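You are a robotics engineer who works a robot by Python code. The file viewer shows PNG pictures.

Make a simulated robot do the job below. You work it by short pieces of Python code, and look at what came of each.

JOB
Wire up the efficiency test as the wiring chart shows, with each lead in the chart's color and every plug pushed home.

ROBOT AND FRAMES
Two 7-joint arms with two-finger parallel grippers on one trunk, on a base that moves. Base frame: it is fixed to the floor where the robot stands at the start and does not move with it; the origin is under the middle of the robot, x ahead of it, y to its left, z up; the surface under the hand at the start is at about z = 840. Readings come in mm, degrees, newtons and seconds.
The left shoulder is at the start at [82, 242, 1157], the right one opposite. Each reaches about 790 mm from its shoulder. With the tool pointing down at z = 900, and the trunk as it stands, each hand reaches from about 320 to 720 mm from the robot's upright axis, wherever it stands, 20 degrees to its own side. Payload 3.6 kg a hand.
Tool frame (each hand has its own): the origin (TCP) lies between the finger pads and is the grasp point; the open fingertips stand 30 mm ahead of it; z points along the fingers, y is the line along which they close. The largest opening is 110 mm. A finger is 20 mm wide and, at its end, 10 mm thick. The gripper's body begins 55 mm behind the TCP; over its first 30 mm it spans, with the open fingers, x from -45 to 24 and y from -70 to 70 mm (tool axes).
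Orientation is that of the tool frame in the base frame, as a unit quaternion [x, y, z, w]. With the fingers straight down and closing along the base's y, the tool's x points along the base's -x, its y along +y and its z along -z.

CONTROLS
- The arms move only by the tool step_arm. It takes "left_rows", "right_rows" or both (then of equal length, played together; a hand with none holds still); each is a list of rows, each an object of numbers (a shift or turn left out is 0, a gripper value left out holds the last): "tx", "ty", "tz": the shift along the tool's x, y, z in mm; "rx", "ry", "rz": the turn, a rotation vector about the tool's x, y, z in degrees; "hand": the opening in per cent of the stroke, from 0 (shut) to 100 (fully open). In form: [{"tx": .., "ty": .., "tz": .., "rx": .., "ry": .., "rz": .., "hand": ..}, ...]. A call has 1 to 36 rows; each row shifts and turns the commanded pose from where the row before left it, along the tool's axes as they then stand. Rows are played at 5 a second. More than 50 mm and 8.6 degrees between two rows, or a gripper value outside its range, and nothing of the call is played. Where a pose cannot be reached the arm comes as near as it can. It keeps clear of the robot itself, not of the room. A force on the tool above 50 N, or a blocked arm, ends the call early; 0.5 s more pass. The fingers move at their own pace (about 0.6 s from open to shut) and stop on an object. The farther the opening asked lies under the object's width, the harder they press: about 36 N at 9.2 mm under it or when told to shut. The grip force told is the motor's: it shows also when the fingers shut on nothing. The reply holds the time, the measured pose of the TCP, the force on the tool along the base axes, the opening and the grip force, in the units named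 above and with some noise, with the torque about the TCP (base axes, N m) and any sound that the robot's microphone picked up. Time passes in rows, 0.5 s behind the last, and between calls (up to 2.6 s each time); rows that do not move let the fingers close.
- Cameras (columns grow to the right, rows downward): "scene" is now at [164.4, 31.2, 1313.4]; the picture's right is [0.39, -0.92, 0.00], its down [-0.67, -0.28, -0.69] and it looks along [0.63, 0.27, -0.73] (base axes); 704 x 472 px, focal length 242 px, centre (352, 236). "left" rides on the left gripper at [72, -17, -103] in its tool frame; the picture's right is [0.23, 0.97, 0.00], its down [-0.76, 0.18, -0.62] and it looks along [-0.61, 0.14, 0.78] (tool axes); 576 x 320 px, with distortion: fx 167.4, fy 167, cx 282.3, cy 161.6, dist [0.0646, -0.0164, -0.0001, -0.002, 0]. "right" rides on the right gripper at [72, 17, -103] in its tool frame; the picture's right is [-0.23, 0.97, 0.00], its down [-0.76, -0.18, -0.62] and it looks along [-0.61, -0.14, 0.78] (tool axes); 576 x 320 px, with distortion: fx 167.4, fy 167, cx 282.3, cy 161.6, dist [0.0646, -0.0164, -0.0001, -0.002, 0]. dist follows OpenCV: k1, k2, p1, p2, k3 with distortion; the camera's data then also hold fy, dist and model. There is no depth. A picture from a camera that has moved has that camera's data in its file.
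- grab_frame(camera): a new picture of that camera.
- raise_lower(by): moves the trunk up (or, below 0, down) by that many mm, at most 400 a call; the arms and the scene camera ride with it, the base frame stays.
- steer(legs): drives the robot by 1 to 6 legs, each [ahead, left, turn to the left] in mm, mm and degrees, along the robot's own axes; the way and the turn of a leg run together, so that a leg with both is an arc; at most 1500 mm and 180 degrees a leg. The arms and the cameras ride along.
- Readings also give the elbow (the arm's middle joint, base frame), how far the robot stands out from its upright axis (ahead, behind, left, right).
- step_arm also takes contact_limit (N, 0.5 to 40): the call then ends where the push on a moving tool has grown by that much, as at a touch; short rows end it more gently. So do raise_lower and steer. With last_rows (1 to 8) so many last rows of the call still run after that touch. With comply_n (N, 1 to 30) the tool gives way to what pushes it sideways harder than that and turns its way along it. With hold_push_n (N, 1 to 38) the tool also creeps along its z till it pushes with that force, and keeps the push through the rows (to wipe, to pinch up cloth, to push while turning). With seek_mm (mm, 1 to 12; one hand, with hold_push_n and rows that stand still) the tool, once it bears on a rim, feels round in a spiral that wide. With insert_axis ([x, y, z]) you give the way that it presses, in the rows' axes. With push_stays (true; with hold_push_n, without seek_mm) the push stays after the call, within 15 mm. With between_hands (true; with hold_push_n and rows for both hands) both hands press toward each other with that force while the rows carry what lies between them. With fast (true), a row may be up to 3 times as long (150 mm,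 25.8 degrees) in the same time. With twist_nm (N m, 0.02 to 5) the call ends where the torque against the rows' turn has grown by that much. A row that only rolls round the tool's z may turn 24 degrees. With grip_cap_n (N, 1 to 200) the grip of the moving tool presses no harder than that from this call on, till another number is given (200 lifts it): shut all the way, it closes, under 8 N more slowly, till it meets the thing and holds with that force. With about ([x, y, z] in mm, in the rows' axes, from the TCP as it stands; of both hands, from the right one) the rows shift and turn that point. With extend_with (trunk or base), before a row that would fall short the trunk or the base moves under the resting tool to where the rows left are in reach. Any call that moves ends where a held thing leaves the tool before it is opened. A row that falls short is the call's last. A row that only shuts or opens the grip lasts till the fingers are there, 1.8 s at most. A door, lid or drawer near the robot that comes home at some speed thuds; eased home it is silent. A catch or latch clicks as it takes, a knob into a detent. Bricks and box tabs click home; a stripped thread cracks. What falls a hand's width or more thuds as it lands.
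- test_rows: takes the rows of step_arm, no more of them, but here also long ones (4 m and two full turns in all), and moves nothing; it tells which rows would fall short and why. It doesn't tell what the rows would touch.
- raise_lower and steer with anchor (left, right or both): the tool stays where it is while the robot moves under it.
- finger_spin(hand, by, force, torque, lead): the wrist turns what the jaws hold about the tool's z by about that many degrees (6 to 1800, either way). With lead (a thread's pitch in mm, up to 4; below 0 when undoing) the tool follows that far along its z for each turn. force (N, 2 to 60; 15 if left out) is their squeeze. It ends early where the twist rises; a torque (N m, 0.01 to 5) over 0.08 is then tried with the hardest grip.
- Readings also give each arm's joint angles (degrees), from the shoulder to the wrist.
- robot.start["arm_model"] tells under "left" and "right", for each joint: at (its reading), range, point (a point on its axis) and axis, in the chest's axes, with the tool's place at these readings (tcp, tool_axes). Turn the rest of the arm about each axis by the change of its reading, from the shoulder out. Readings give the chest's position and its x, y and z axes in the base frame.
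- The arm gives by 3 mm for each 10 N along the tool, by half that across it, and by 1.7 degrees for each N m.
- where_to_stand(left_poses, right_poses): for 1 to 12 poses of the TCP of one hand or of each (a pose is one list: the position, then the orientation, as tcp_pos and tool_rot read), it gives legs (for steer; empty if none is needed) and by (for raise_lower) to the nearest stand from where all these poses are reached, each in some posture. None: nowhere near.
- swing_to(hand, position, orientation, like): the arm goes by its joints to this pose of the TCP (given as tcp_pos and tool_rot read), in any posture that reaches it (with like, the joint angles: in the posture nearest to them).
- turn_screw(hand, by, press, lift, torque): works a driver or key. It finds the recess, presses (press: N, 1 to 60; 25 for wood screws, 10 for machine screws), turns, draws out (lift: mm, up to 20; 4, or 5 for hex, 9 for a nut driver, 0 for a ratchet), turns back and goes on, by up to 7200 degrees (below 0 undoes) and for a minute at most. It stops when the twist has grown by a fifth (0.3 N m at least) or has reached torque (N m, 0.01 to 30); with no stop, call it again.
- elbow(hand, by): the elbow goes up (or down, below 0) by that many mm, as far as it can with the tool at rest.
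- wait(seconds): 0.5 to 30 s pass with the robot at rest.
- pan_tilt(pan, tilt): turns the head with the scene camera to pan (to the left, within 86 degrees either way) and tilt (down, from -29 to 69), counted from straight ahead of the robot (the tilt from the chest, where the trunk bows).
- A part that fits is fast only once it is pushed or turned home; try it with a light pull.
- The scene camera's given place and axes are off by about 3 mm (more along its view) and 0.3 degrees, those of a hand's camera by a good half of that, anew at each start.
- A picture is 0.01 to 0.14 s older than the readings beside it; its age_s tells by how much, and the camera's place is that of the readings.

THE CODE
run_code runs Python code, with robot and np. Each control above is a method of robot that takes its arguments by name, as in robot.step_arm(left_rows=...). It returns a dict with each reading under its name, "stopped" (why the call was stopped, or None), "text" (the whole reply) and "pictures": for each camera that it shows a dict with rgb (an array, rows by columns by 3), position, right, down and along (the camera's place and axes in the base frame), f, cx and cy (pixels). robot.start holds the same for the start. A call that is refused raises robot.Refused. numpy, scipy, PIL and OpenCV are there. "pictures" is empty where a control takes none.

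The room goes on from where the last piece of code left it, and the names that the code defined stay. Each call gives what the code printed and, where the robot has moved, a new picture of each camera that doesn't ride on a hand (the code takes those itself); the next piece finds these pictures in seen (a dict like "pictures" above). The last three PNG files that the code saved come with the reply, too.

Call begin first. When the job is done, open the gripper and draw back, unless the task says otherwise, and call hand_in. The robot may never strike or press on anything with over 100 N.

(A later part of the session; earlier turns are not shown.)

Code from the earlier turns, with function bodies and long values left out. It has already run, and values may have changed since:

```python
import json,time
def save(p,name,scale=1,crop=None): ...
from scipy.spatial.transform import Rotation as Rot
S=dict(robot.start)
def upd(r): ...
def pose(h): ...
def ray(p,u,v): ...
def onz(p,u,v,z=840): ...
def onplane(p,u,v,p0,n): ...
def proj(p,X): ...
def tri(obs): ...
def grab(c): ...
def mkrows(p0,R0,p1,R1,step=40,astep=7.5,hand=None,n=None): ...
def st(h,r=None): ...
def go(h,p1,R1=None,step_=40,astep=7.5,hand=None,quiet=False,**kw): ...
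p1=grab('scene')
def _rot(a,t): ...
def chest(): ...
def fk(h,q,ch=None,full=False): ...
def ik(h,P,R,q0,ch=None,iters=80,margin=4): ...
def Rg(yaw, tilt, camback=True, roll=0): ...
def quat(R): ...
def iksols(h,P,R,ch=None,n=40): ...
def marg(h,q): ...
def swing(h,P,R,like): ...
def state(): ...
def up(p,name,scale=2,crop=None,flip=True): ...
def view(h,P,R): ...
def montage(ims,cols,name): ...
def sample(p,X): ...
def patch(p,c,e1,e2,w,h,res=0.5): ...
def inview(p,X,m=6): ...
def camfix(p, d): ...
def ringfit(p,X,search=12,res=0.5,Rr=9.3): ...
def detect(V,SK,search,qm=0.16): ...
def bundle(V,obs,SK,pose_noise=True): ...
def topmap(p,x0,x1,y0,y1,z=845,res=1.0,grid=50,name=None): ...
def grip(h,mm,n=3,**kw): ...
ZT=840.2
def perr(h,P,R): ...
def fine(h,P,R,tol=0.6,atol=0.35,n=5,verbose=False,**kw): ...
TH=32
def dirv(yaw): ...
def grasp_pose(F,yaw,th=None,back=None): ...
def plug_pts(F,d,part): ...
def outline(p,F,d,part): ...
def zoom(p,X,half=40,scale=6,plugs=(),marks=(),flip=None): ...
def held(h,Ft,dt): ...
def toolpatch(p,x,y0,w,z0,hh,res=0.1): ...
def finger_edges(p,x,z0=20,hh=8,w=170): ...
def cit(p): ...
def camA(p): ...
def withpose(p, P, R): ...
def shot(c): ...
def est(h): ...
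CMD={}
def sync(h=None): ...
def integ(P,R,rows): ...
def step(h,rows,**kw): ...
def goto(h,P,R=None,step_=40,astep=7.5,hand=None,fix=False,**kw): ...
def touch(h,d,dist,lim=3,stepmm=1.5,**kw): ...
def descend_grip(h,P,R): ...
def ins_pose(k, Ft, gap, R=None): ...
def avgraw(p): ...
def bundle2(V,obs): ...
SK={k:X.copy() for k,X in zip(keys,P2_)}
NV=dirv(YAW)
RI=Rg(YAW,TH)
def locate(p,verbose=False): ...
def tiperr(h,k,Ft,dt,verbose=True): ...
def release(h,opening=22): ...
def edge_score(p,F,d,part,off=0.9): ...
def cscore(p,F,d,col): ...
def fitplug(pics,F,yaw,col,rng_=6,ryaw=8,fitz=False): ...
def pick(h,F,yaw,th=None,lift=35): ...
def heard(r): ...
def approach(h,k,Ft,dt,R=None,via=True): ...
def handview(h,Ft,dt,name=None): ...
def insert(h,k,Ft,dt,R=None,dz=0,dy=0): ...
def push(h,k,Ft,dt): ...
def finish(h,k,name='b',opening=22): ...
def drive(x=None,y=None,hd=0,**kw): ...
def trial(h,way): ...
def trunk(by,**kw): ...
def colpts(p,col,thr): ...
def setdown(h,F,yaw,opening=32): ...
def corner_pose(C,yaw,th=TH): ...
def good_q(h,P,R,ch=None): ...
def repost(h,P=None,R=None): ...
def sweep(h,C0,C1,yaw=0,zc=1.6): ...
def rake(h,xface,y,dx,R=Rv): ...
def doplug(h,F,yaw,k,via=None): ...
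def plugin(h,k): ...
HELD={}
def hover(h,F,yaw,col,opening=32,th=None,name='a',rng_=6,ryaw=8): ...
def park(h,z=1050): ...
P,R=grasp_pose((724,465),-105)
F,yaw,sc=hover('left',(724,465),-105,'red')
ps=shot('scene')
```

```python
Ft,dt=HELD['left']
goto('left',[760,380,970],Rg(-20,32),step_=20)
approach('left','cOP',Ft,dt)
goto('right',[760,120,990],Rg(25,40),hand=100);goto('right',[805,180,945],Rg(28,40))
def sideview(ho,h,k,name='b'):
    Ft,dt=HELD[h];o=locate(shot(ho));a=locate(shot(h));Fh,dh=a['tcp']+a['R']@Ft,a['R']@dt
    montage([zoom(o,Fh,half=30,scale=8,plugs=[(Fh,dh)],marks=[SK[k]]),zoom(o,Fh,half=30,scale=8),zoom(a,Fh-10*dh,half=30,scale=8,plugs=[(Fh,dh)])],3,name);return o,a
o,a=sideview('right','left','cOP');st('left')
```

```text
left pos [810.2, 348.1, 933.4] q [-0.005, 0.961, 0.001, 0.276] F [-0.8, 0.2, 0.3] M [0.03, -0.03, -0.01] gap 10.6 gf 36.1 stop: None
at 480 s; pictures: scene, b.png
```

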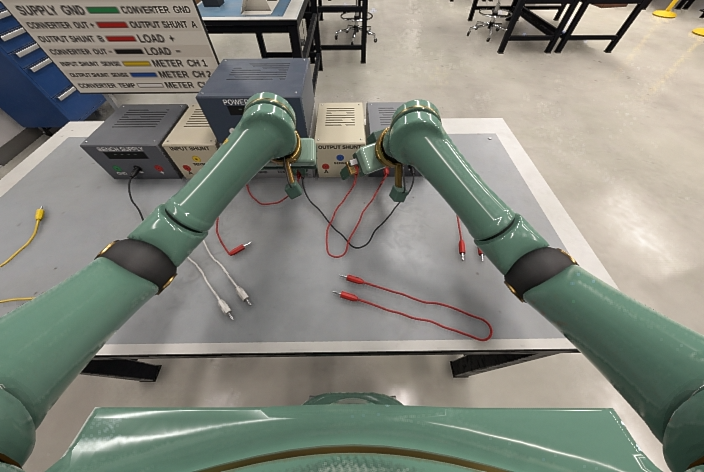

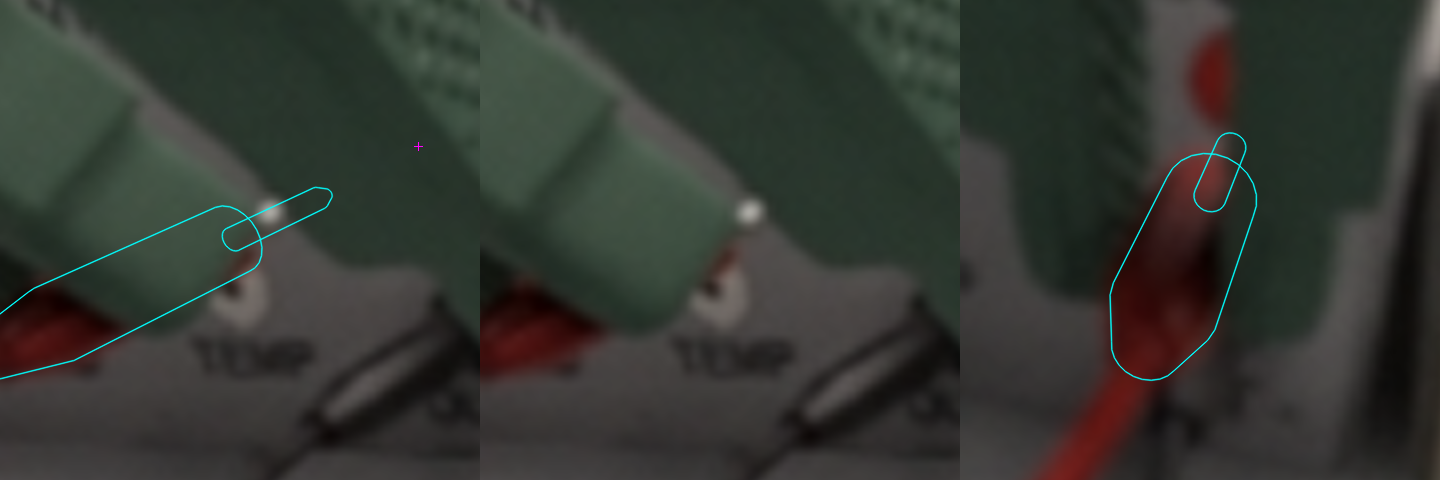

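```python
def insert(h,k,Ft,dt,R=None,dz=-0.5,dy=0,tries=((0,0),(0,-0.6),(0,0.9))):
    R=RI if R is None else R
    if S[h+'_finger_gap']<8 or S[h+'_finger_gap']>13: print('odd gap',S[h+'_finger_gap']);return False
    for ty,tz in tries:
        off=np.array([0,dy+ty,dz+tz])
        e,gap,a=tiperr(h,k,Ft,dt,False)
        if gap<3: goto(h,CMD[h][0]+(gap-7)*NV,R,step_=4);e,gap,a=tiperr(h,k,Ft,dt,False)
        goto(h,CMD[h][0]+e+off+(gap-5.5)*NV,R,step_=5,contact_limit=5)
        for i in range(3):
            e,gap,a=tiperr(h,k,Ft,dt,False)
            if np.linalg.norm(e+off)<0.5 and i>0:break
            goto(h,CMD[h][0]+0.8*(e+off)+(min(1.5,gap-2.5))*NV,R,contact_limit=4)
        print('aligned',e+off,'gap %.1f'%gap,end=' | ')
        r=touch(h,NV,gap+7,lim=5,stepmm=1.2)
        e,gap,a=tiperr(h,k,Ft,dt,False);print('entry depth %.1f'%-gap,e,S[h+'_contact_force'],bool(r['stopped']),heard(r))
        if -gap>=4: return push(h,k,Ft,dt)
        print('NOT IN')
    goto(h,CMD[h][0]-8*NV,R,step_=4)
    return False
goto('right',[760,80,1000],Rg(15,35))
ok=plugin('left','cOP');print(ok)
def look(x0=450,x1=900,y0=100,y1=800,res=0.8):
    global ps
    ps=shot('scene');topmap(ps,x0,x1,y0,y1,res=res,name='c')
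if ok: goto('left',[720,600,1060],Rg(-20,32));park('right');look()
```

```text
aligned [-0.    0.35  0.19] gap 2.5 | entry depth 5.9 [-0.    0.06  1.3 ] [-1.1, 0.4, -2.7] False []
  d 8.0 F 4.9;  d 12.5 F 2.4;  d 13.3 F 5.5;  d 14.8 F 9.1;  d 16.9 F 8.2;  d 19.3 F 9.1 heard: snap;  d 19.3 F 14.3;  d 19.3 F 20.6;
cOP snap True depth 19.3 [-0.    0.12  1.15] [-20.6, 2.4, -0.6] None
True
at 506 s; pictures: scene, b.png, c.png
```

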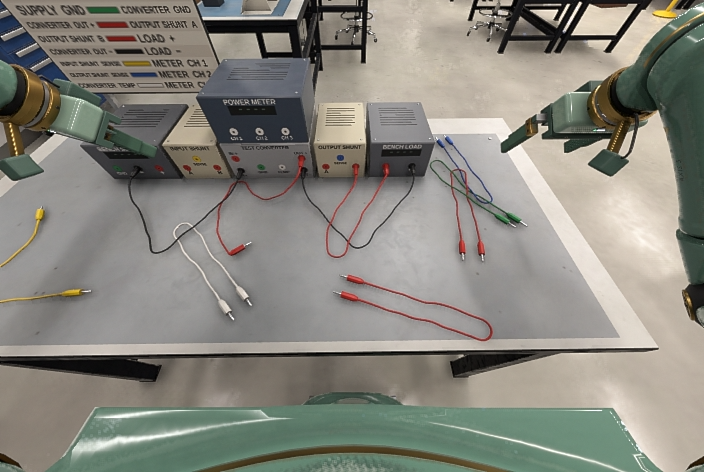

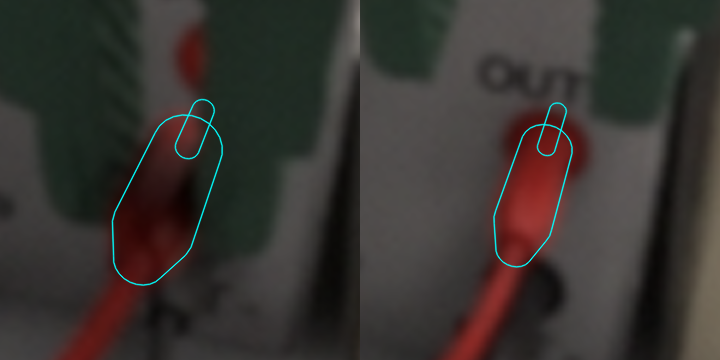

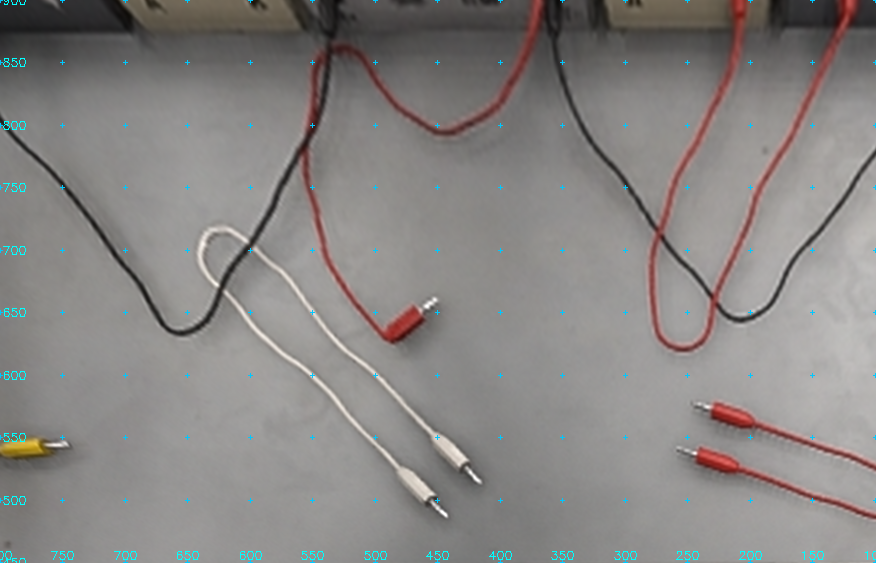

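```python
F,yaw,sc=hover('left',(649,464),-48,'red')
ok=False
if sc>3.3: ok=doplug('left',F,yaw,'oA',via=[([570,370,925],Rg(-90,32)),([560,200,930],Rg(-95,32)),([680,200,935],Rg(-40,32)),([760,280,935],Rg(0,32))])
print(ok)
if ok: park('left');look()
```

```text
plug [649 464] -48 -> [650.62 460.68 845.8 ] -51.2 score 4.1 [16.4, 36.7, 0.8, 126.0, 98.8, -116.6, 17.4]
left pos [631.9, 482.5, 870.8] q [0.415, 0.866, -0.12, 0.25] F [0.3, -0.2, 1.6] M [-0.02, 0.02, 0.01] gap 10.8 gf 36.6 stop: None
touch offset [-0.15 -1.21  0.05] Ft [-10.75   0.    36.54]
aligned [ 0.   -0.   -0.78] gap 2.7 | entry depth 5.6 [-0.    0.21  0.68] [-1.1, -0.1, 1.5] False []
  d 8.4 F 4.2;  d 10.8 F 2.9;  d 12.7 F 1.9;  d 14.4 F 6.2;  d 17.9 F 8.4;  d 20.3 F 10.4 heard: snap;  d 20.3 F 15.8;  d 20.3 F 18.4;
oA snap True depth 20.3 [ 0.   -0.32  0.99] [-18.4, -0.7, 1.3] None
True
at 547 s; pictures: scene, a.png, b.png, c.png
```

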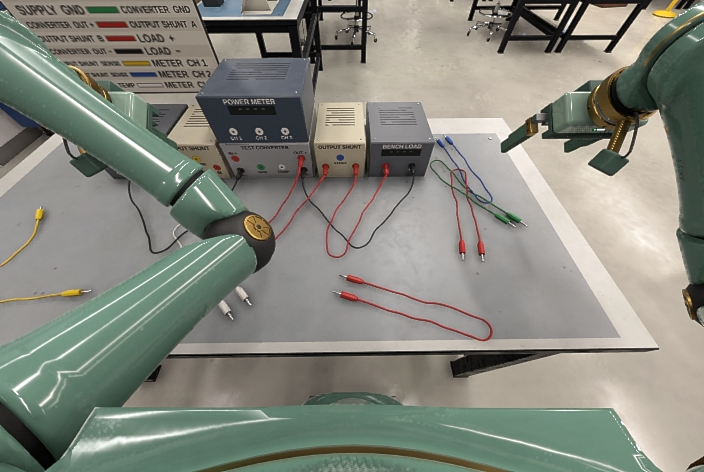

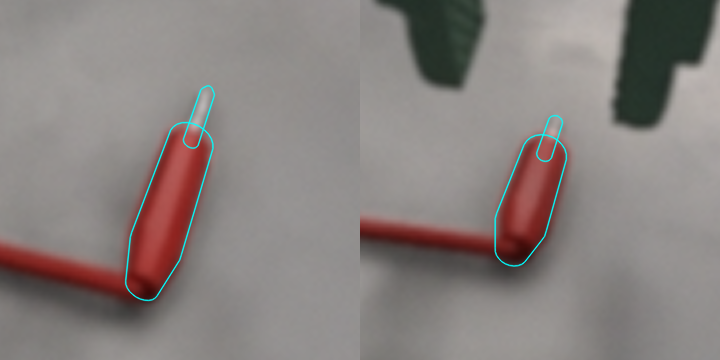

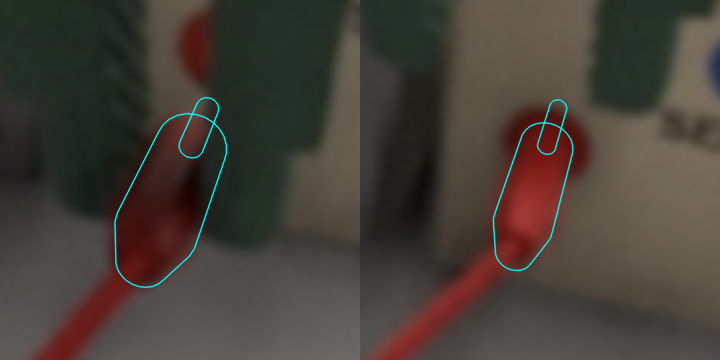

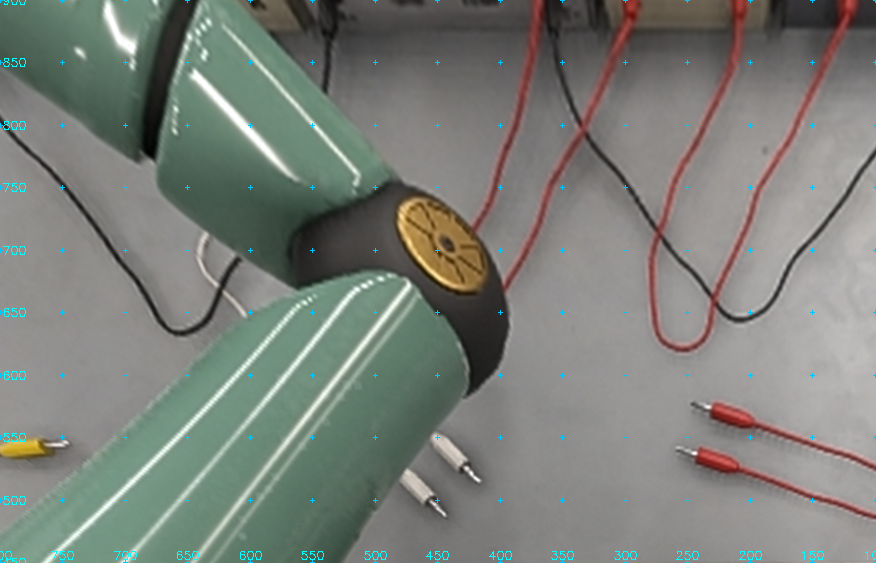

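```python
print(S['left_joint angles'],S['left_elbow'],S['right_joint angles'],S['right_elbow'])
repost('left')
_goto=goto
def goto(h,P,R=None,step_=40,astep=7.5,hand=None,fix=False,**kw):
    p0,R0=CMD[h];P=np.array(P,float);R=R0 if R is None else R
    ang=np.degrees(Rot.from_matrix(R0.T@R).magnitude());dist=np.linalg.norm(P-p0)
    if dist<45 and ang<8: return _goto(h,P,R,step_,astep,hand,fix,**kw)
    n=int(max(1,np.ceil(dist/160),np.ceil(ang/40)));rv=Rot.from_matrix(R0.T@R).as_rotvec()
    for i in range(1,n+1):
        lowest=S['chest position'][2]-125
        if S[h+'_elbow'][2]<lowest and CMD[h][0][2]>895:
            upd(robot.elbow(hand=h,by=float(lowest+50-S[h+'_elbow'][2])));sync(h)
        if not _goto(h,p0+(P-p0)*i/n,R0@Rot.from_rotvec(rv*i/n).as_matrix(),step_,astep,hand,fix and i==n,**kw): return False
    return True
look()
```

```text
[67.8, -19.0, 39.4, 113.3, 40.3, -165.0, 24.8] [544.5, 375.3, 1019.0] [55.1, 47.2, -17.5, 112.7, 100.1, -132.6, 77.7] [447.8, -245.7, 1024.6]
target [ 83.13  68.   -60.03 112.91  98.31 -98.37  72.08] path box [ 736.45  495.75 1049.96] [ 789.14  585.78 1274.5 ]
left pos [737.2, 571.7, 1049.6] q [-0.001, 0.961, 0.001, 0.277] F [-0.5, -0.4, 0.1] M [0.01, 0.02, 0.02] gap 21.8 gf 0.1 stop: None
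[83.0, 67.8, -59.1, 112.9, 98.8, -99.4, 72.4]
at 551 s; pictures: scene, c.png
```

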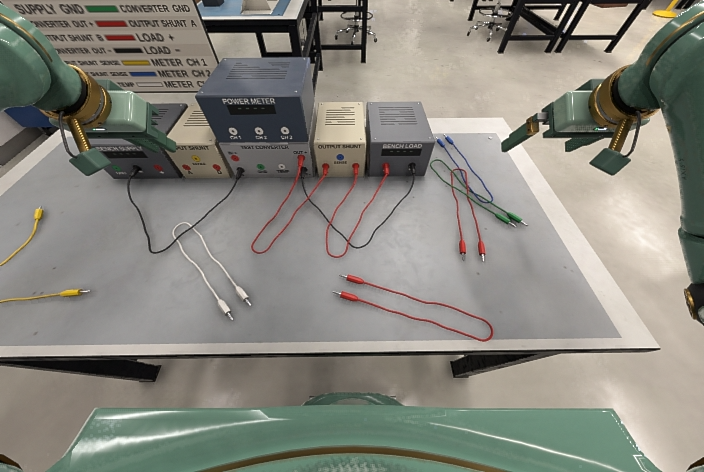

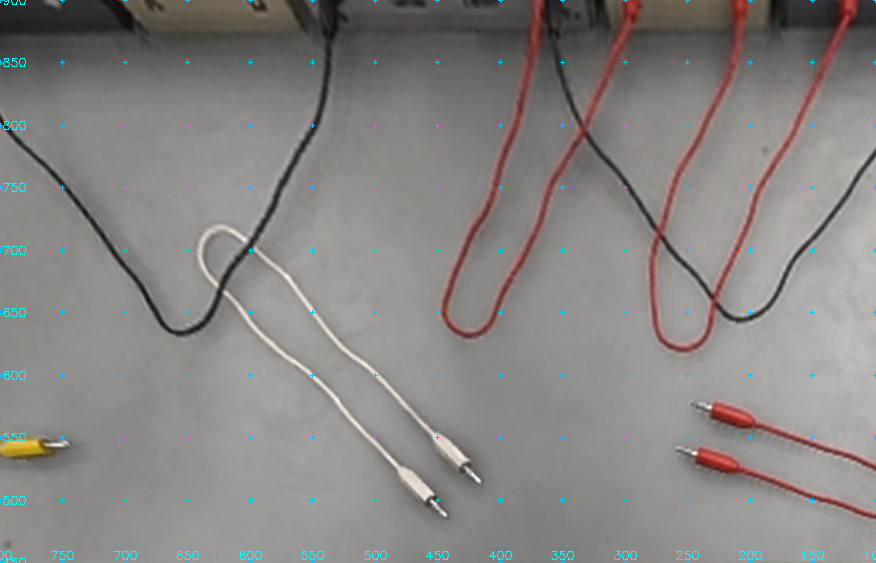

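```python
P,R=grasp_pose((570,236),74)
goto('right',P+[20,-20,130],R)
F,yaw,sc=hover('right',(570,235),74,'red')
if sc>3.3:
    HELD['right']=pick('right',F,yaw)
    if 8<S['right_finger_gap']<13 and goto('right',[660,170,940],Rg(55,32),step_=20):
        drive(190,620)
        ok=goto('right',[760,570,940],Rg(10,32),step_=20) and plugin('right','iB');print(ok)
        if ok: park('right');look()
```

```text
plug [570 235] 74 -> [571.85 231.67 845.8 ] 71.5 score 4.2 [77.6, 35.3, -88.4, 130.6, 76.8, -75.2, 46.5]
right pos [562.4, 204.0, 871.0] q [-0.562, 0.78, 0.16, 0.223] F [-0.2, -1.3, 1.0] M [-0.01, -0.01, -0.01] gap 10.6 gf 35.5 stop: None
touch offset [-0.01  1.44 -0.87] Ft [-10.97   0.    35.43]
base [182.7, 617.8, -0.2] None []
aligned [ 0.01 -0.7   0.  ] gap 3.2 | entry depth 6.0 [ 0.   -0.05  0.54] [-3.8, -0.4, -1.2] False []
  d 10.3 F 2.2;  d 11.6 F 4.9;  d 12.8 F 8.7;  d 13.5 F 10.9;  d 16.5 F 7.4 heard: snap;  d 17.4 F 8.8;  d 17.5 F 11.7;  d 17.6 F 16.2;
iB snap True depth 17.6 [ 0.   -0.15  0.64] [-16.2, -1.8, -0.5] None
True
at 598 s; pictures: scene, a.png, b.png, c.png
```

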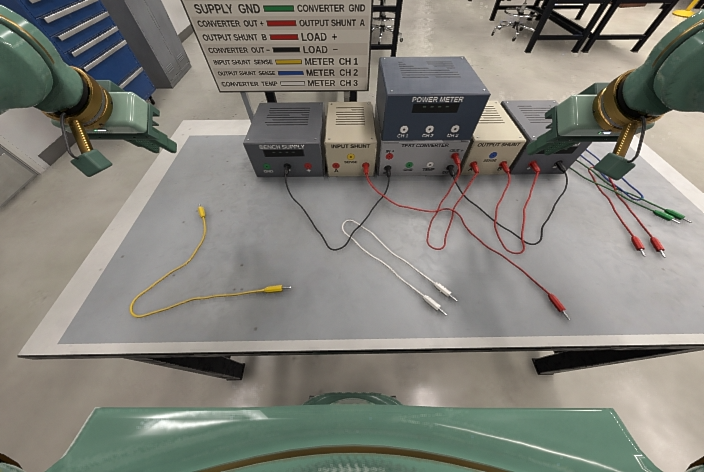

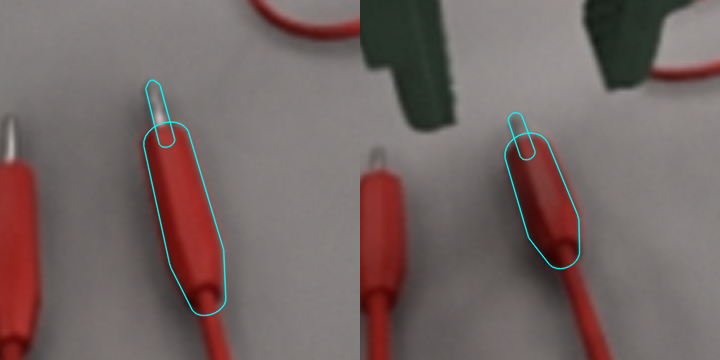

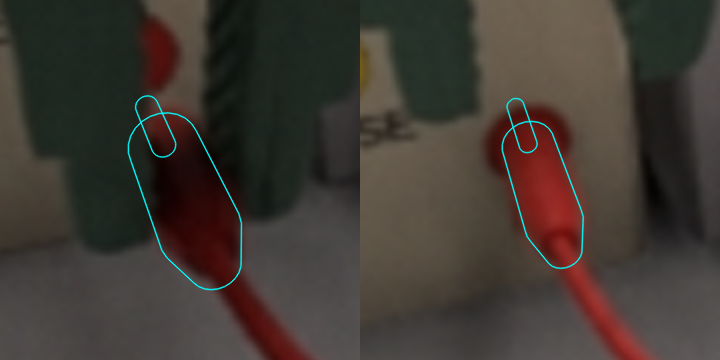

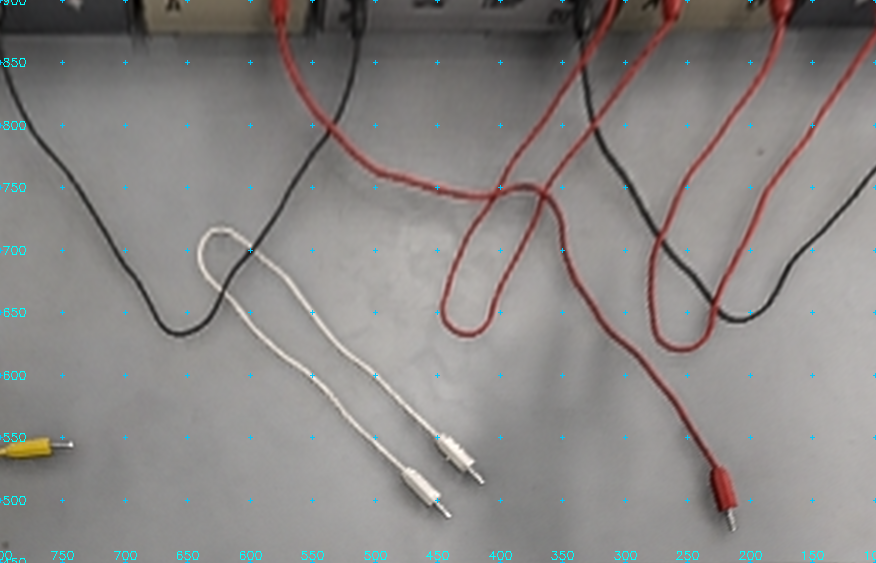

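```python
def chest_at(bx,by,hd,dz=0):
    bow=np.interp(dz,[0,110,212,308,381],[9.85,4.77,1.85,0.53,0.18]);off=np.interp(dz,[0,110,212,308,381],[63,32,14,5,3])
    Z=Rot.from_euler('z',hd,degrees=True).as_matrix()
    return np.array([bx,by,1161+dz])+Z@np.array([off,0,0]),Z@Rot.from_euler('y',bow,degrees=True).as_matrix()
def follow(h,F,yaw,ch,hd=0,th=TH):
    P,R=grasp_pose(F,yaw,th);best=None
    for q0 in([83,24,-83,70,74,-77,74],[80,50,-90,100,100,-95,74]):
        q,ok=ik(h,P+[0,0,100],Rg(hd,0),q0,ch,iters=40)
        for t in np.linspace(0,1,5)[1:]:
            q,ok=ik(h,P+[0,0,100],Rg(hd+(yaw-hd)*t,th*t),q,ch,iters=30)
        if not ok: continue
        q2,ok=ik(h,P,R,q,ch,iters=30)
        if ok:
            m=min(marg(h,q),marg(h,q2))
            if best is None or m>best[0]: best=(m,q2,fk(h,q2,ch,True)[2][3])
    return best
t0=time.time()
for h,yw in(('left',-170),('right',190)):
  for dz in(0,110):
    for bx in(50,170):
      for dy in(-250,-100,50,200):
        sg=1 if h=='left' else -1
        b=follow(h,(494,218),yw,chest_at(bx,218+sg*dy,0,dz))
        if b: print(h,dz,bx,218+sg*dy,round(b[0]),b[1].round(),b[2].round())
print(time.time()-t0)
```

```text
left 0 50 268 9 [  72.   -9.  -58.   47.  131. -145.  -60.] [ 408.  435. 1029.]
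left 0 170 -32 4 [  80.   57.  -89.  110.  141. -115.  -79.] [ 436.  454. 1092.]
left 0 170 118 5 [  62.   30.  -66.  106.  143. -136.  -45.] [483. 491. 992.]
left 0 170 268 12 [  61.    3.  -64.   87.  136. -141.  -35.] [503. 497. 970.]
left 110 50 -32 17 [  62.   24.  -69.   47.  126. -129. -104.] [ 356.  314. 1120.]
left 110 50 118 21 [  63.    6.  -67.   39.  121. -126.  -95.] [ 373.  364. 1114.]
left 110 170 -32 23 [  62.   47.  -87.   90.  127. -107.  -94.] [ 421.  416. 1144.]
left 110 170 118 25 [  57.   26.  -80.   85.  124. -113.  -75.] [ 457.  470. 1095.]
left 110 170 268 24 [  59.    1.  -81.   65.  121. -111.  -72.] [ 477.  484. 1090.]
right 0 170 468 4 [  89.   50. -100.  110.  141. -117.  -90.] [ 471.    7. 1111.]
right 0 170 318 4 [  80.   26.  -89.  102.  143. -123.  -69.] [ 529.  -32. 1059.]
right 0 170 168 4 [  69.   -3.  -75.   79.  143. -143.  -51.] [ 522.  -30. 1006.]
right 110 50 468 18 [  63.   20.  -71.   48.  122. -134. -114.] [ 363.  144. 1119.]
right 110 50 318 19 [  66.   -3.  -71.   29.  118. -131. -111.] [ 377.  119. 1127.]
right 110 170 468 22 [  62.   41.  -87.   90.  126. -118. -100.] [ 437.   43. 1134.]
right 110 170 318 21 [  61.   19.  -86.   81.  127. -121.  -86.] [ 477.    1. 1104.]
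right 110 170 168 14 [  60.   -9.  -81.   54.  122. -124.  -84.] [ 472.    2. 1098.]
1.5643436908721924
at 598 s; pictures: none, as the robot has not moved
```

```python
def sethigh(dz):
    d=1161+dz-S['chest position'][2]
    if abs(d)>15: trunk(d)
def turnto(h,F,yaw,h0=120,yaw0=None):
    # bring the hand above a plug, turning by the given (unwrapped) yaw
    P,R=grasp_pose(F,yaw);P=P+[0,0,h0];p0,R0=CMD[h]
    if yaw0 is None: yaw0=np.degrees(np.arctan2(-R0[1,0],-R0[0,0]))
    if not goto(h,(p0+P)/2*[1,1,0]+[0,0,max(p0[2],P[2])],Rg((yaw0+yaw)/2,15)): return False
    return goto(h,P,R)
drive(170,80);sethigh(110)
print(turnto('left',(494,218),-170))
F,yaw,sc=hover('left',(494,218),-170,'red')
```

```text
base [177.8, 85.4, -0.1] None []
chest [208.3, 85.6, 1267.3] [0.9963, 0.0008, -0.0854] None []
True
plug [494 218] -170 -> [489.56 218.8  845.8 ] -164.8 score 4.5 [64.3, 35.9, -86.4, 95.9, 128.1, -105.1, -73.9]
at 616 s; pictures: scene, a.png
```

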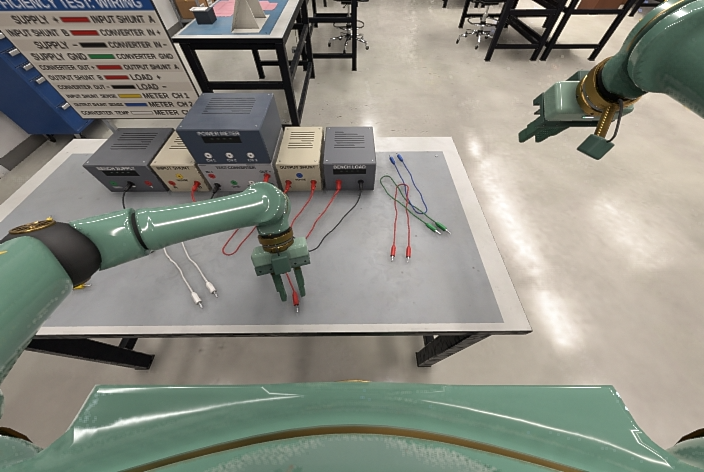

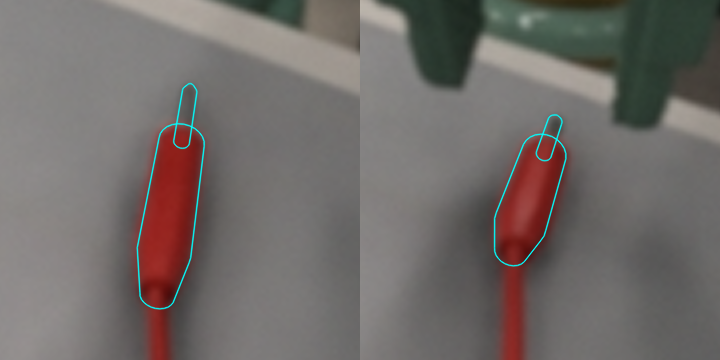

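```python
HELD['left']=pick('left',F,yaw)
ok=8<S['left_finger_gap']<13 and goto('left',[560,300,980],Rg(-110,32),step_=20) and goto('left',[640,330,1050],Rg(-30,32),step_=20)
if ok:
    sethigh(0);drive(185,300)
    ok=goto('left',[760,520,960],Rg(0,32),step_=20) and plugin('left','cIP')
print(ok)
if ok: park('left');look()
```

```text
left pos [516.8, 224.7, 871.5] q [0.953, 0.126, -0.274, 0.037] F [0.3, 0.3, 1.4] M [0.03, -0.01, 0.01] gap 11.0 gf 36.4 stop: None
touch offset [ 0.09 -0.95 -0.17] Ft [-11.43   0.    36.72]
chest [239.3, 85.5, 1159.2] [0.9849, 0.0008, -0.1729] None []
base [184.5, 305.5, 0.1] None []
aligned [-0.    0.46  0.49] gap 2.6 | entry depth 6.3 [ 0.   -0.13  1.18] [-1.0, -1.6, -1.6] False []
  d 9.4 F 3.3;  d 12.4 F 1.9;  d 13.7 F 6.0;  d 15.4 F 10.3;  d 17.8 F 7.5;  d 19.4 F 11.1 heard: snap;  d 19.4 F 12.4;  d 19.4 F 18.0;
cIP snap True depth 19.4 [ 0.   -0.01  1.37] [-18.0, 0.2, -0.8] None
True
at 659 s; pictures: scene, b.png, c.png
```

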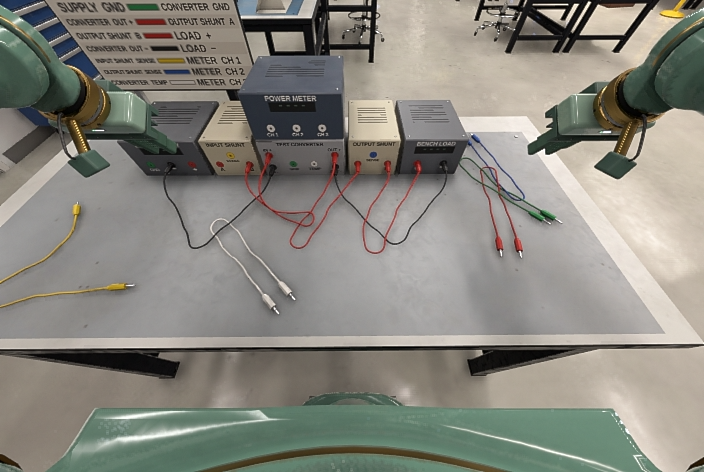

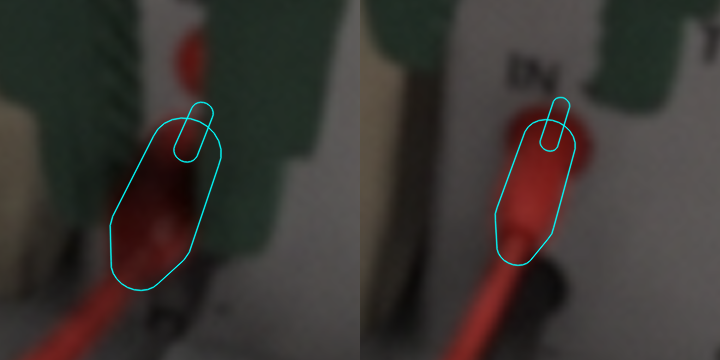

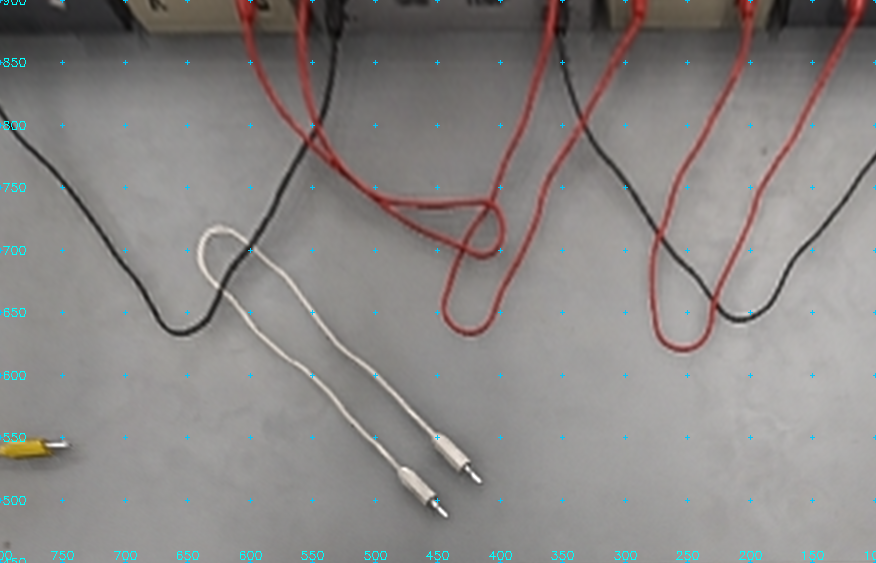

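```python
print('leg foot',onz(p1,548,462,0),onz(p1,562,462,0),onz(p1,210,464,0))
for h,yw,F_ in(('right',174,(630,-25)),('left',-186,(630,-25)),('left',-135,(712,-152)),('right',225,(712,-152)),('right',10,(1050,-57))):
  for dz in(0,110,200):
    for by in(-150,0,150,300):
        b=follow(h,F_,yw,chest_at(195,by,0,dz))
        if b and b[0]>10: print(h,yw,dz,by,round(b[0]),b[1].round(),b[2].round())
goto('right',[800,-60,1000],Rg(0,20),hand=100)
a=shot('right');goto('right',[880,-90,960],Rg(0,20));b=shot('right')
montage([topmap(a,600,1000,-220,40,res=0.6,z=843),topmap(b,700,1100,-220,40,res=0.6,z=843)],2,'a')
park('right')
```

```text
leg foot [ 460.06 -250.33    0.  ] [ 460.21 -308.07    0.  ] [ 450.31 1140.66    0.  ]
right 174 110 0 13 [  67.  -10.  -72.   21.  119. -121. -103.] [ 517. -158. 1136.]
right 174 110 150 18 [  62.   17.  -69.   50.  125. -129.  -97.] [ 508. -159. 1111.]
right 174 110 300 17 [  62.   31.  -69.   47.  125. -130. -113.] [ 488.  -79. 1125.]
left -186 110 -150 18 [  62.    6.  -68.   43.  120. -135. -101.] [ 516.   97. 1110.]
left -135 0 -150 26 [  70.    4.  -51.   53.  121. -125.  -50.] [ 558.   92. 1019.]
at 665 s; pictures: scene, a.png
```

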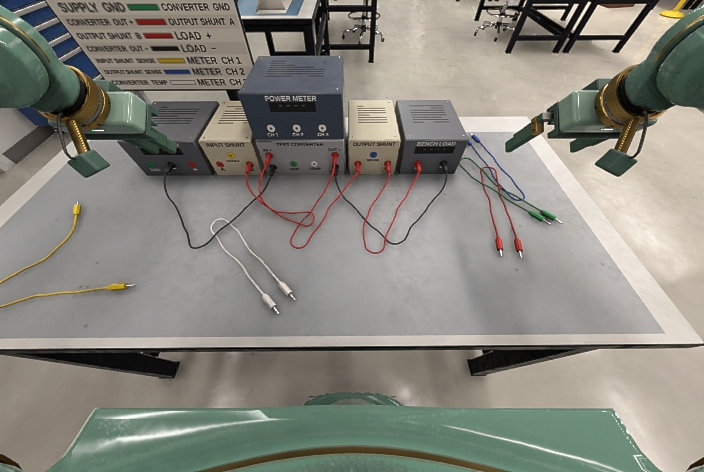

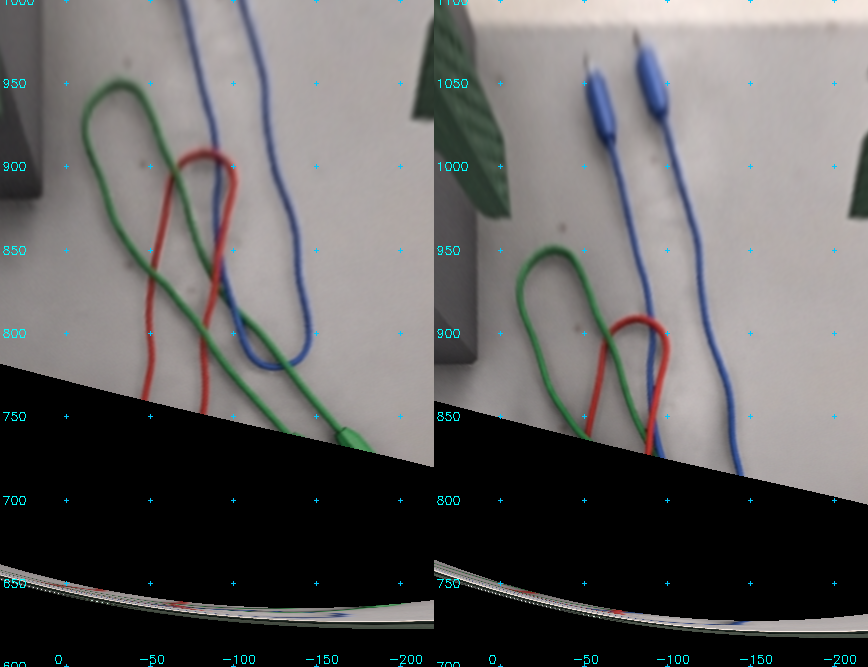

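```python
goto('right',[850,-110,960],Rg(0,32),hand=0)
goto('right',[890,-105,905],Rg(0,38));a=shot('right')
goto('right',[835,-30,925],Rg(70,35));b=shot('right')
montage([topmap(a,760,940,-160,-20,res=0.25,z=843,grid=20),topmap(b,760,940,-160,-20,res=0.25,z=843,grid=20)],2,'a')
goto('right',[800,-60,990],Rg(40,32));park('right')
```

```text
at 676 s; pictures: scene, a.png
```

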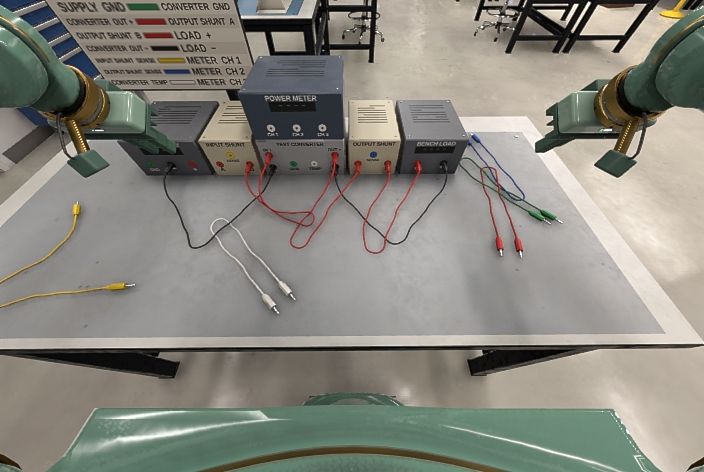

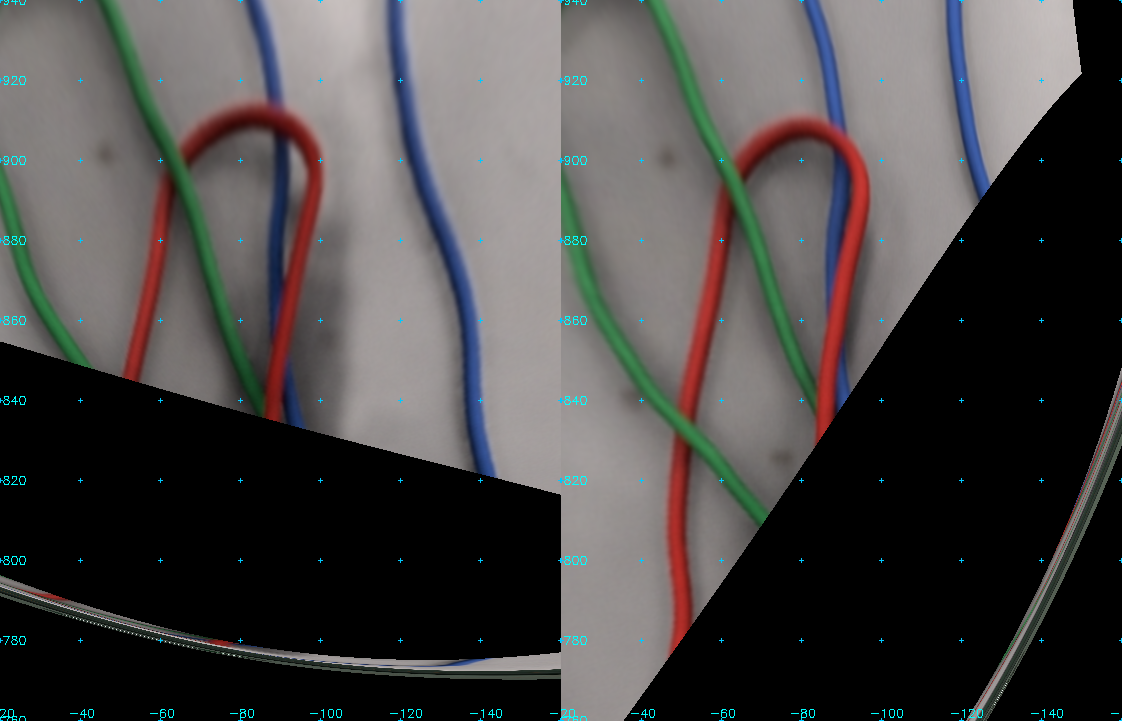

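```python
drive(185,120)
Rv=Rg(45,0)
goto('right',[740,-135,930],Rv,hand=32/1.1)
a=shot('right')
Fg,yg,s=fitplug([a],(712,-152),-135,'green',8);print(Fg,yg,s)
Fg2,yg2,s=fitplug([a],(716,-184),-135,'green',8);print(Fg2,yg2,s)
zoom(a,Fg,half=60,scale=5,plugs=[(Fg,dirv(yg)),(Fg2,dirv(yg2))]).save('a.png');print(S['right_joint angles'])
```

```text
base [186.6, 118.6, -0.1] None []
[ 714.1  -154.03  845.8 ] -137.86506707545027 4.184096613438285
[ 716.49 -183.34  845.8 ] -139.16462858761406 4.388598467423138
[81.0, 40.8, -68.0, 87.2, 117.1, -121.8, 39.1]
at 680 s; pictures: scene, a.png
```

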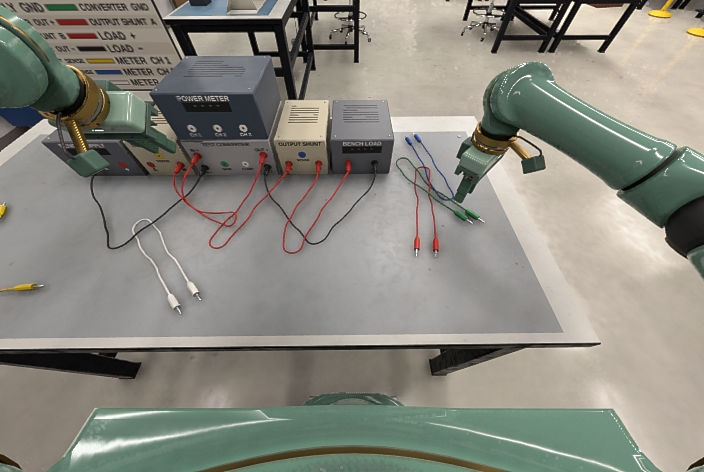

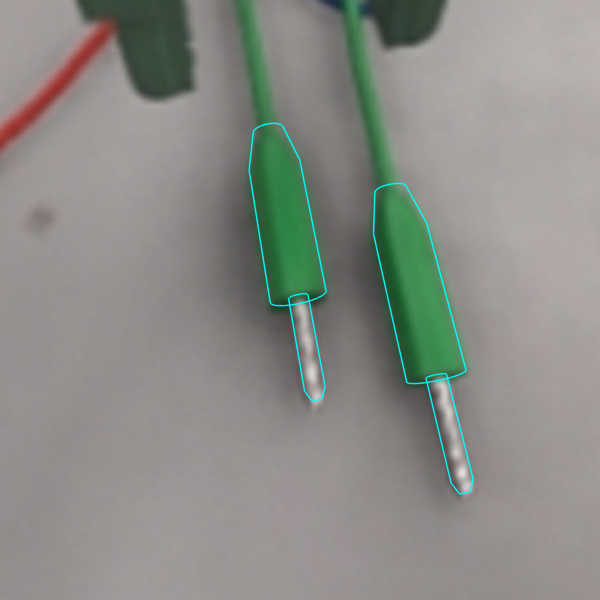

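```python
d=dirv(yg);n=dirv(yg+90);Rv=Rg(yg+180,0)
print((Fg2-Fg)@n)
P=Fg-22*d-4.2*n;P[2]=ZT+30
goto('right',P+[0,0,18],Rv,hand=22/1.1,fix=True);grip('right',22,2)
r=touch('right',[0,0,-1],22,lim=2.5,stepmm=1.5);st('right')
if CMD['right'][0][2]<873:
    goto('right',CMD['right'][0]+[0,0,0.8],Rv)
    rows=mkrows(*CMD['right'],CMD['right'][0]+4*n,Rv,n=2);rows[0]['hand']=16/1.1;rows[1]['hand']=0
    step('right',rows+[{}]*3);st('right')
    goto('right',CMD['right'][0]+[0,0,50],Rv,step_=10)
    goto('right',[780,-90,1060],Rv,step_=12);st('right')
ps=shot('scene');up(ps,'a',4,(360,60,560,280))
```

```text
23.338959646541987
right pos [728.8, -136.0, 869.5] q [-0.361, 0.932, 0.0, 0.0] F [-0.3, 0.1, -1.2] M [0.0, 0.0, 0.03] gap 22.1 gf 0.2 stop: stopped in row 14 (right hand): the force on the tool changed by as much as was asked; the commanded pose now lies on the row's line, as far along as the tool got
right pos [731.8, -138.9, 870.5] q [-0.357, 0.934, 0.0, -0.001] F [-0.3, -0.1, 0.0] M [0.0, -0.01, -0.02] gap 10.7 gf 35.6 stop: None
right pos [779.1, -90.6, 1059.4] q [-0.357, 0.934, 0.0, -0.001] F [0.4, 0.8, 0.1] M [0.03, -0.04, -0.01] gap 10.6 gf 36.0 stop: None
at 692 s; pictures: scene, a.png
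```

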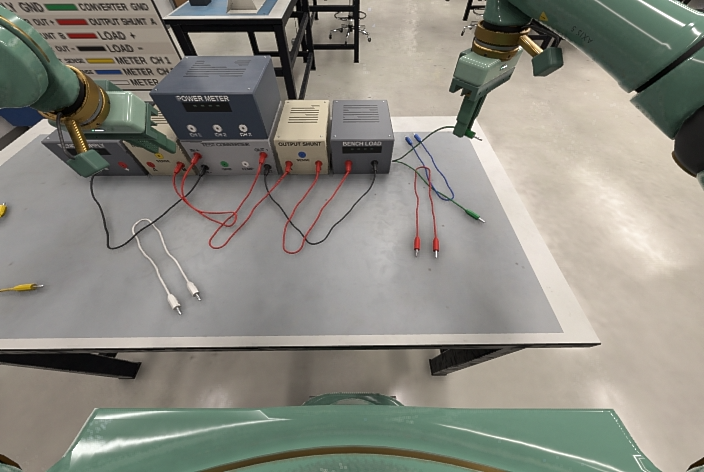

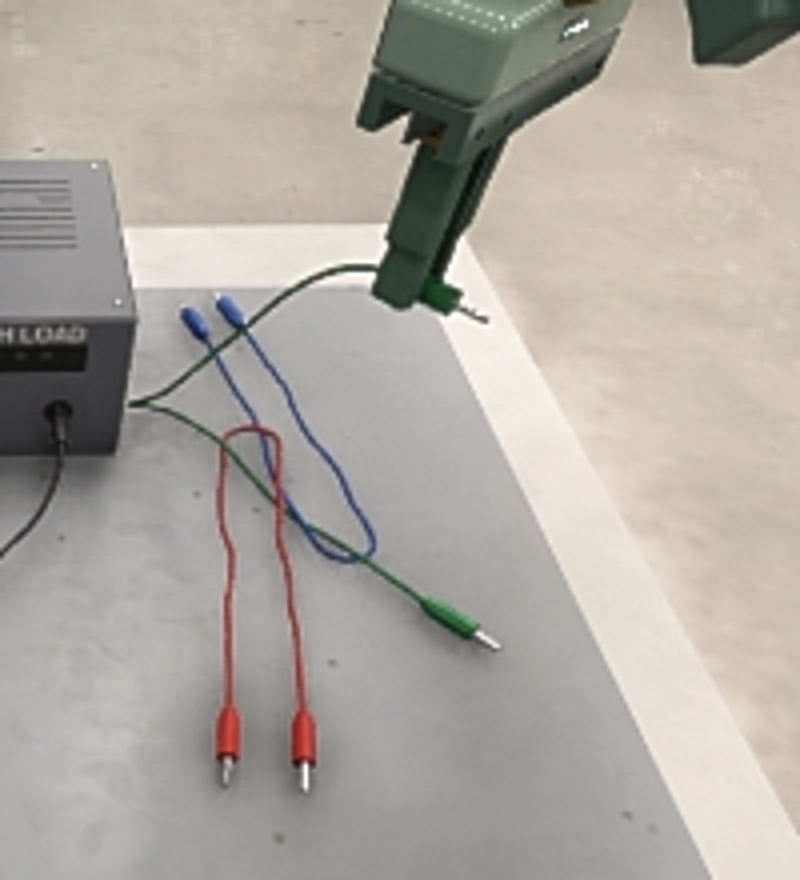

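```python
ims=[]
goto('right',[790,-30,1090],Rv,step_=12)
for i in range(3):
    trunk(110 if i<2 else 90);st('right');ps=shot('scene')
    u,v=proj(ps,np.array([790,-70,950.]));ims.append(up(ps,None,3,(int(u-70),int(v-120),int(u+70),int(v+100))))
montage(ims,3,'a')
```

```text
chest [215.0, 120.6, 1266.7] [0.9963, -0.0011, -0.0856] None []
right pos [789.1, -32.3, 1199.2] q [-0.357, 0.934, -0.002, 0.002] F [0.1, -0.5, -0.4] M [-0.01, 0.02, 0.01] gap 10.6 gf 36.0 stop: None
chest [195.5, 119.6, 1379.5] [0.9995, -0.0011, -0.0308] None []
right pos [789.4, -31.8, 1310.2] q [-0.358, 0.934, -0.001, 0.001] F [-0.5, -0.8, -0.3] M [-0.03, -0.02, 0.01] gap 10.6 gf 36.3 stop: None
chest [187.8, 119.2, 1467.3] [0.9999, -0.0011, -0.0102] None []
right pos [790.1, -31.4, 1399.2] q [-0.357, 0.934, -0.001, 0.001] F [0.4, 1.1, -0.6] M [-0.01, 0.02, 0.0] gap 10.6 gf 36.1 stop: None
at 701 s; pictures: scene, a.png
```

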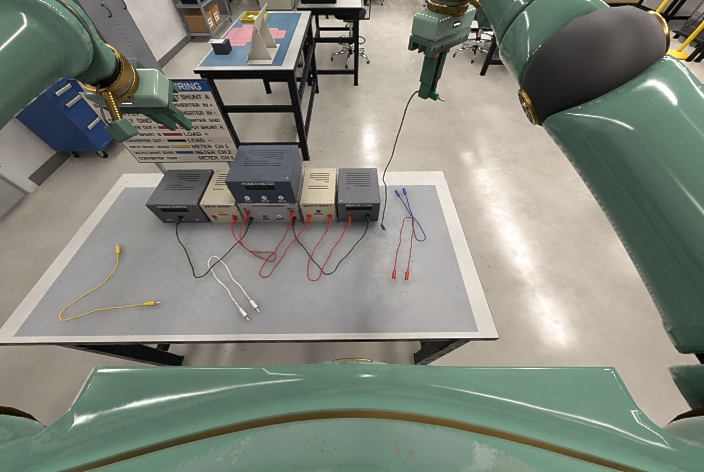

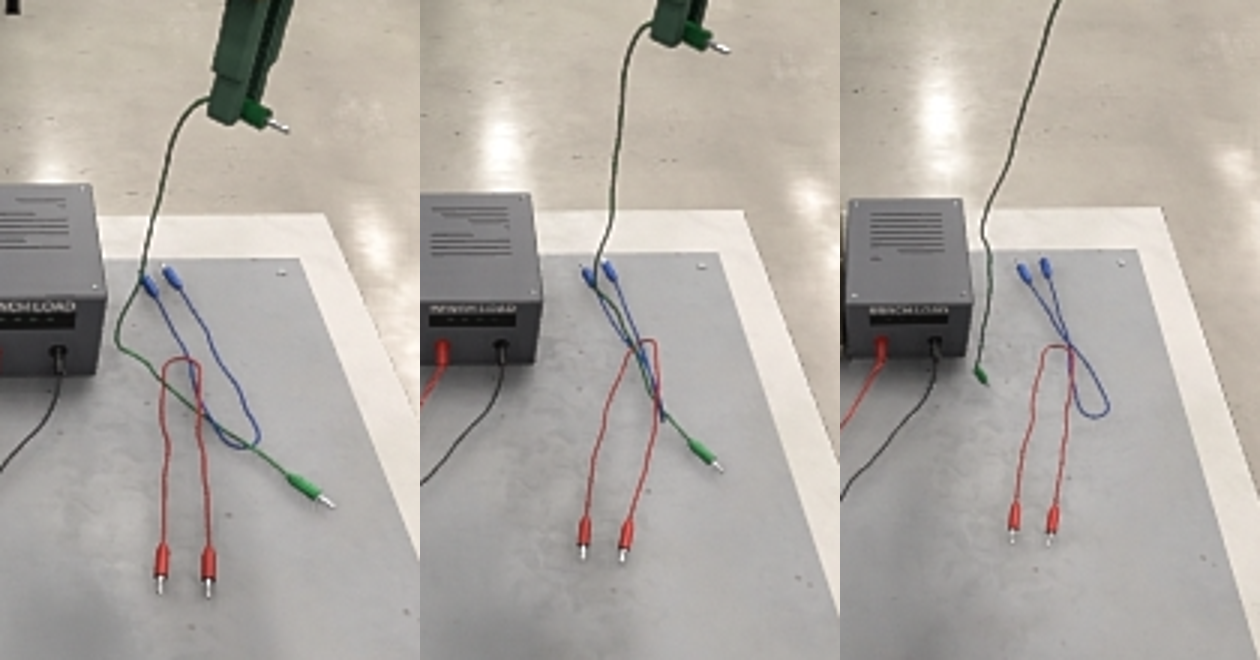

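```python
goto('right',[740,-30,1440],Rv,step_=12)
trunk(70)
goto('right',[620,-120,1500],Rg(110,0),step_=15);goto('right',[610,-140,1500],Rg(190,0),step_=15)
goto('left',[690,560,1430],Rg(10,32))
drive(185,870)
robot.wait(seconds=3);st('right');print(S['right_joint angles'])
ps=shot('scene');a=shot('right')
montage([up(ps,None,2,(250,100,560,350)),up(a,None,1.4)],2,'a')
```

```text
chest [185.1, 119.4, 1539.9] [1.0, -0.0011, -0.0033] None []
base [189.1, 878.5, -0.6] None []
right pos [611.6, 613.8, 1499.9] q [0.997, 0.08, -0.001, 0.0] F [0.3, -0.1, -0.5] M [0.02, -0.03, 0.0] gap 10.6 gf 35.9 stop: None
[103.8, 49.5, -80.7, 99.6, 154.8, -137.7, -84.7]
at 725 s; pictures: scene, a.png
```

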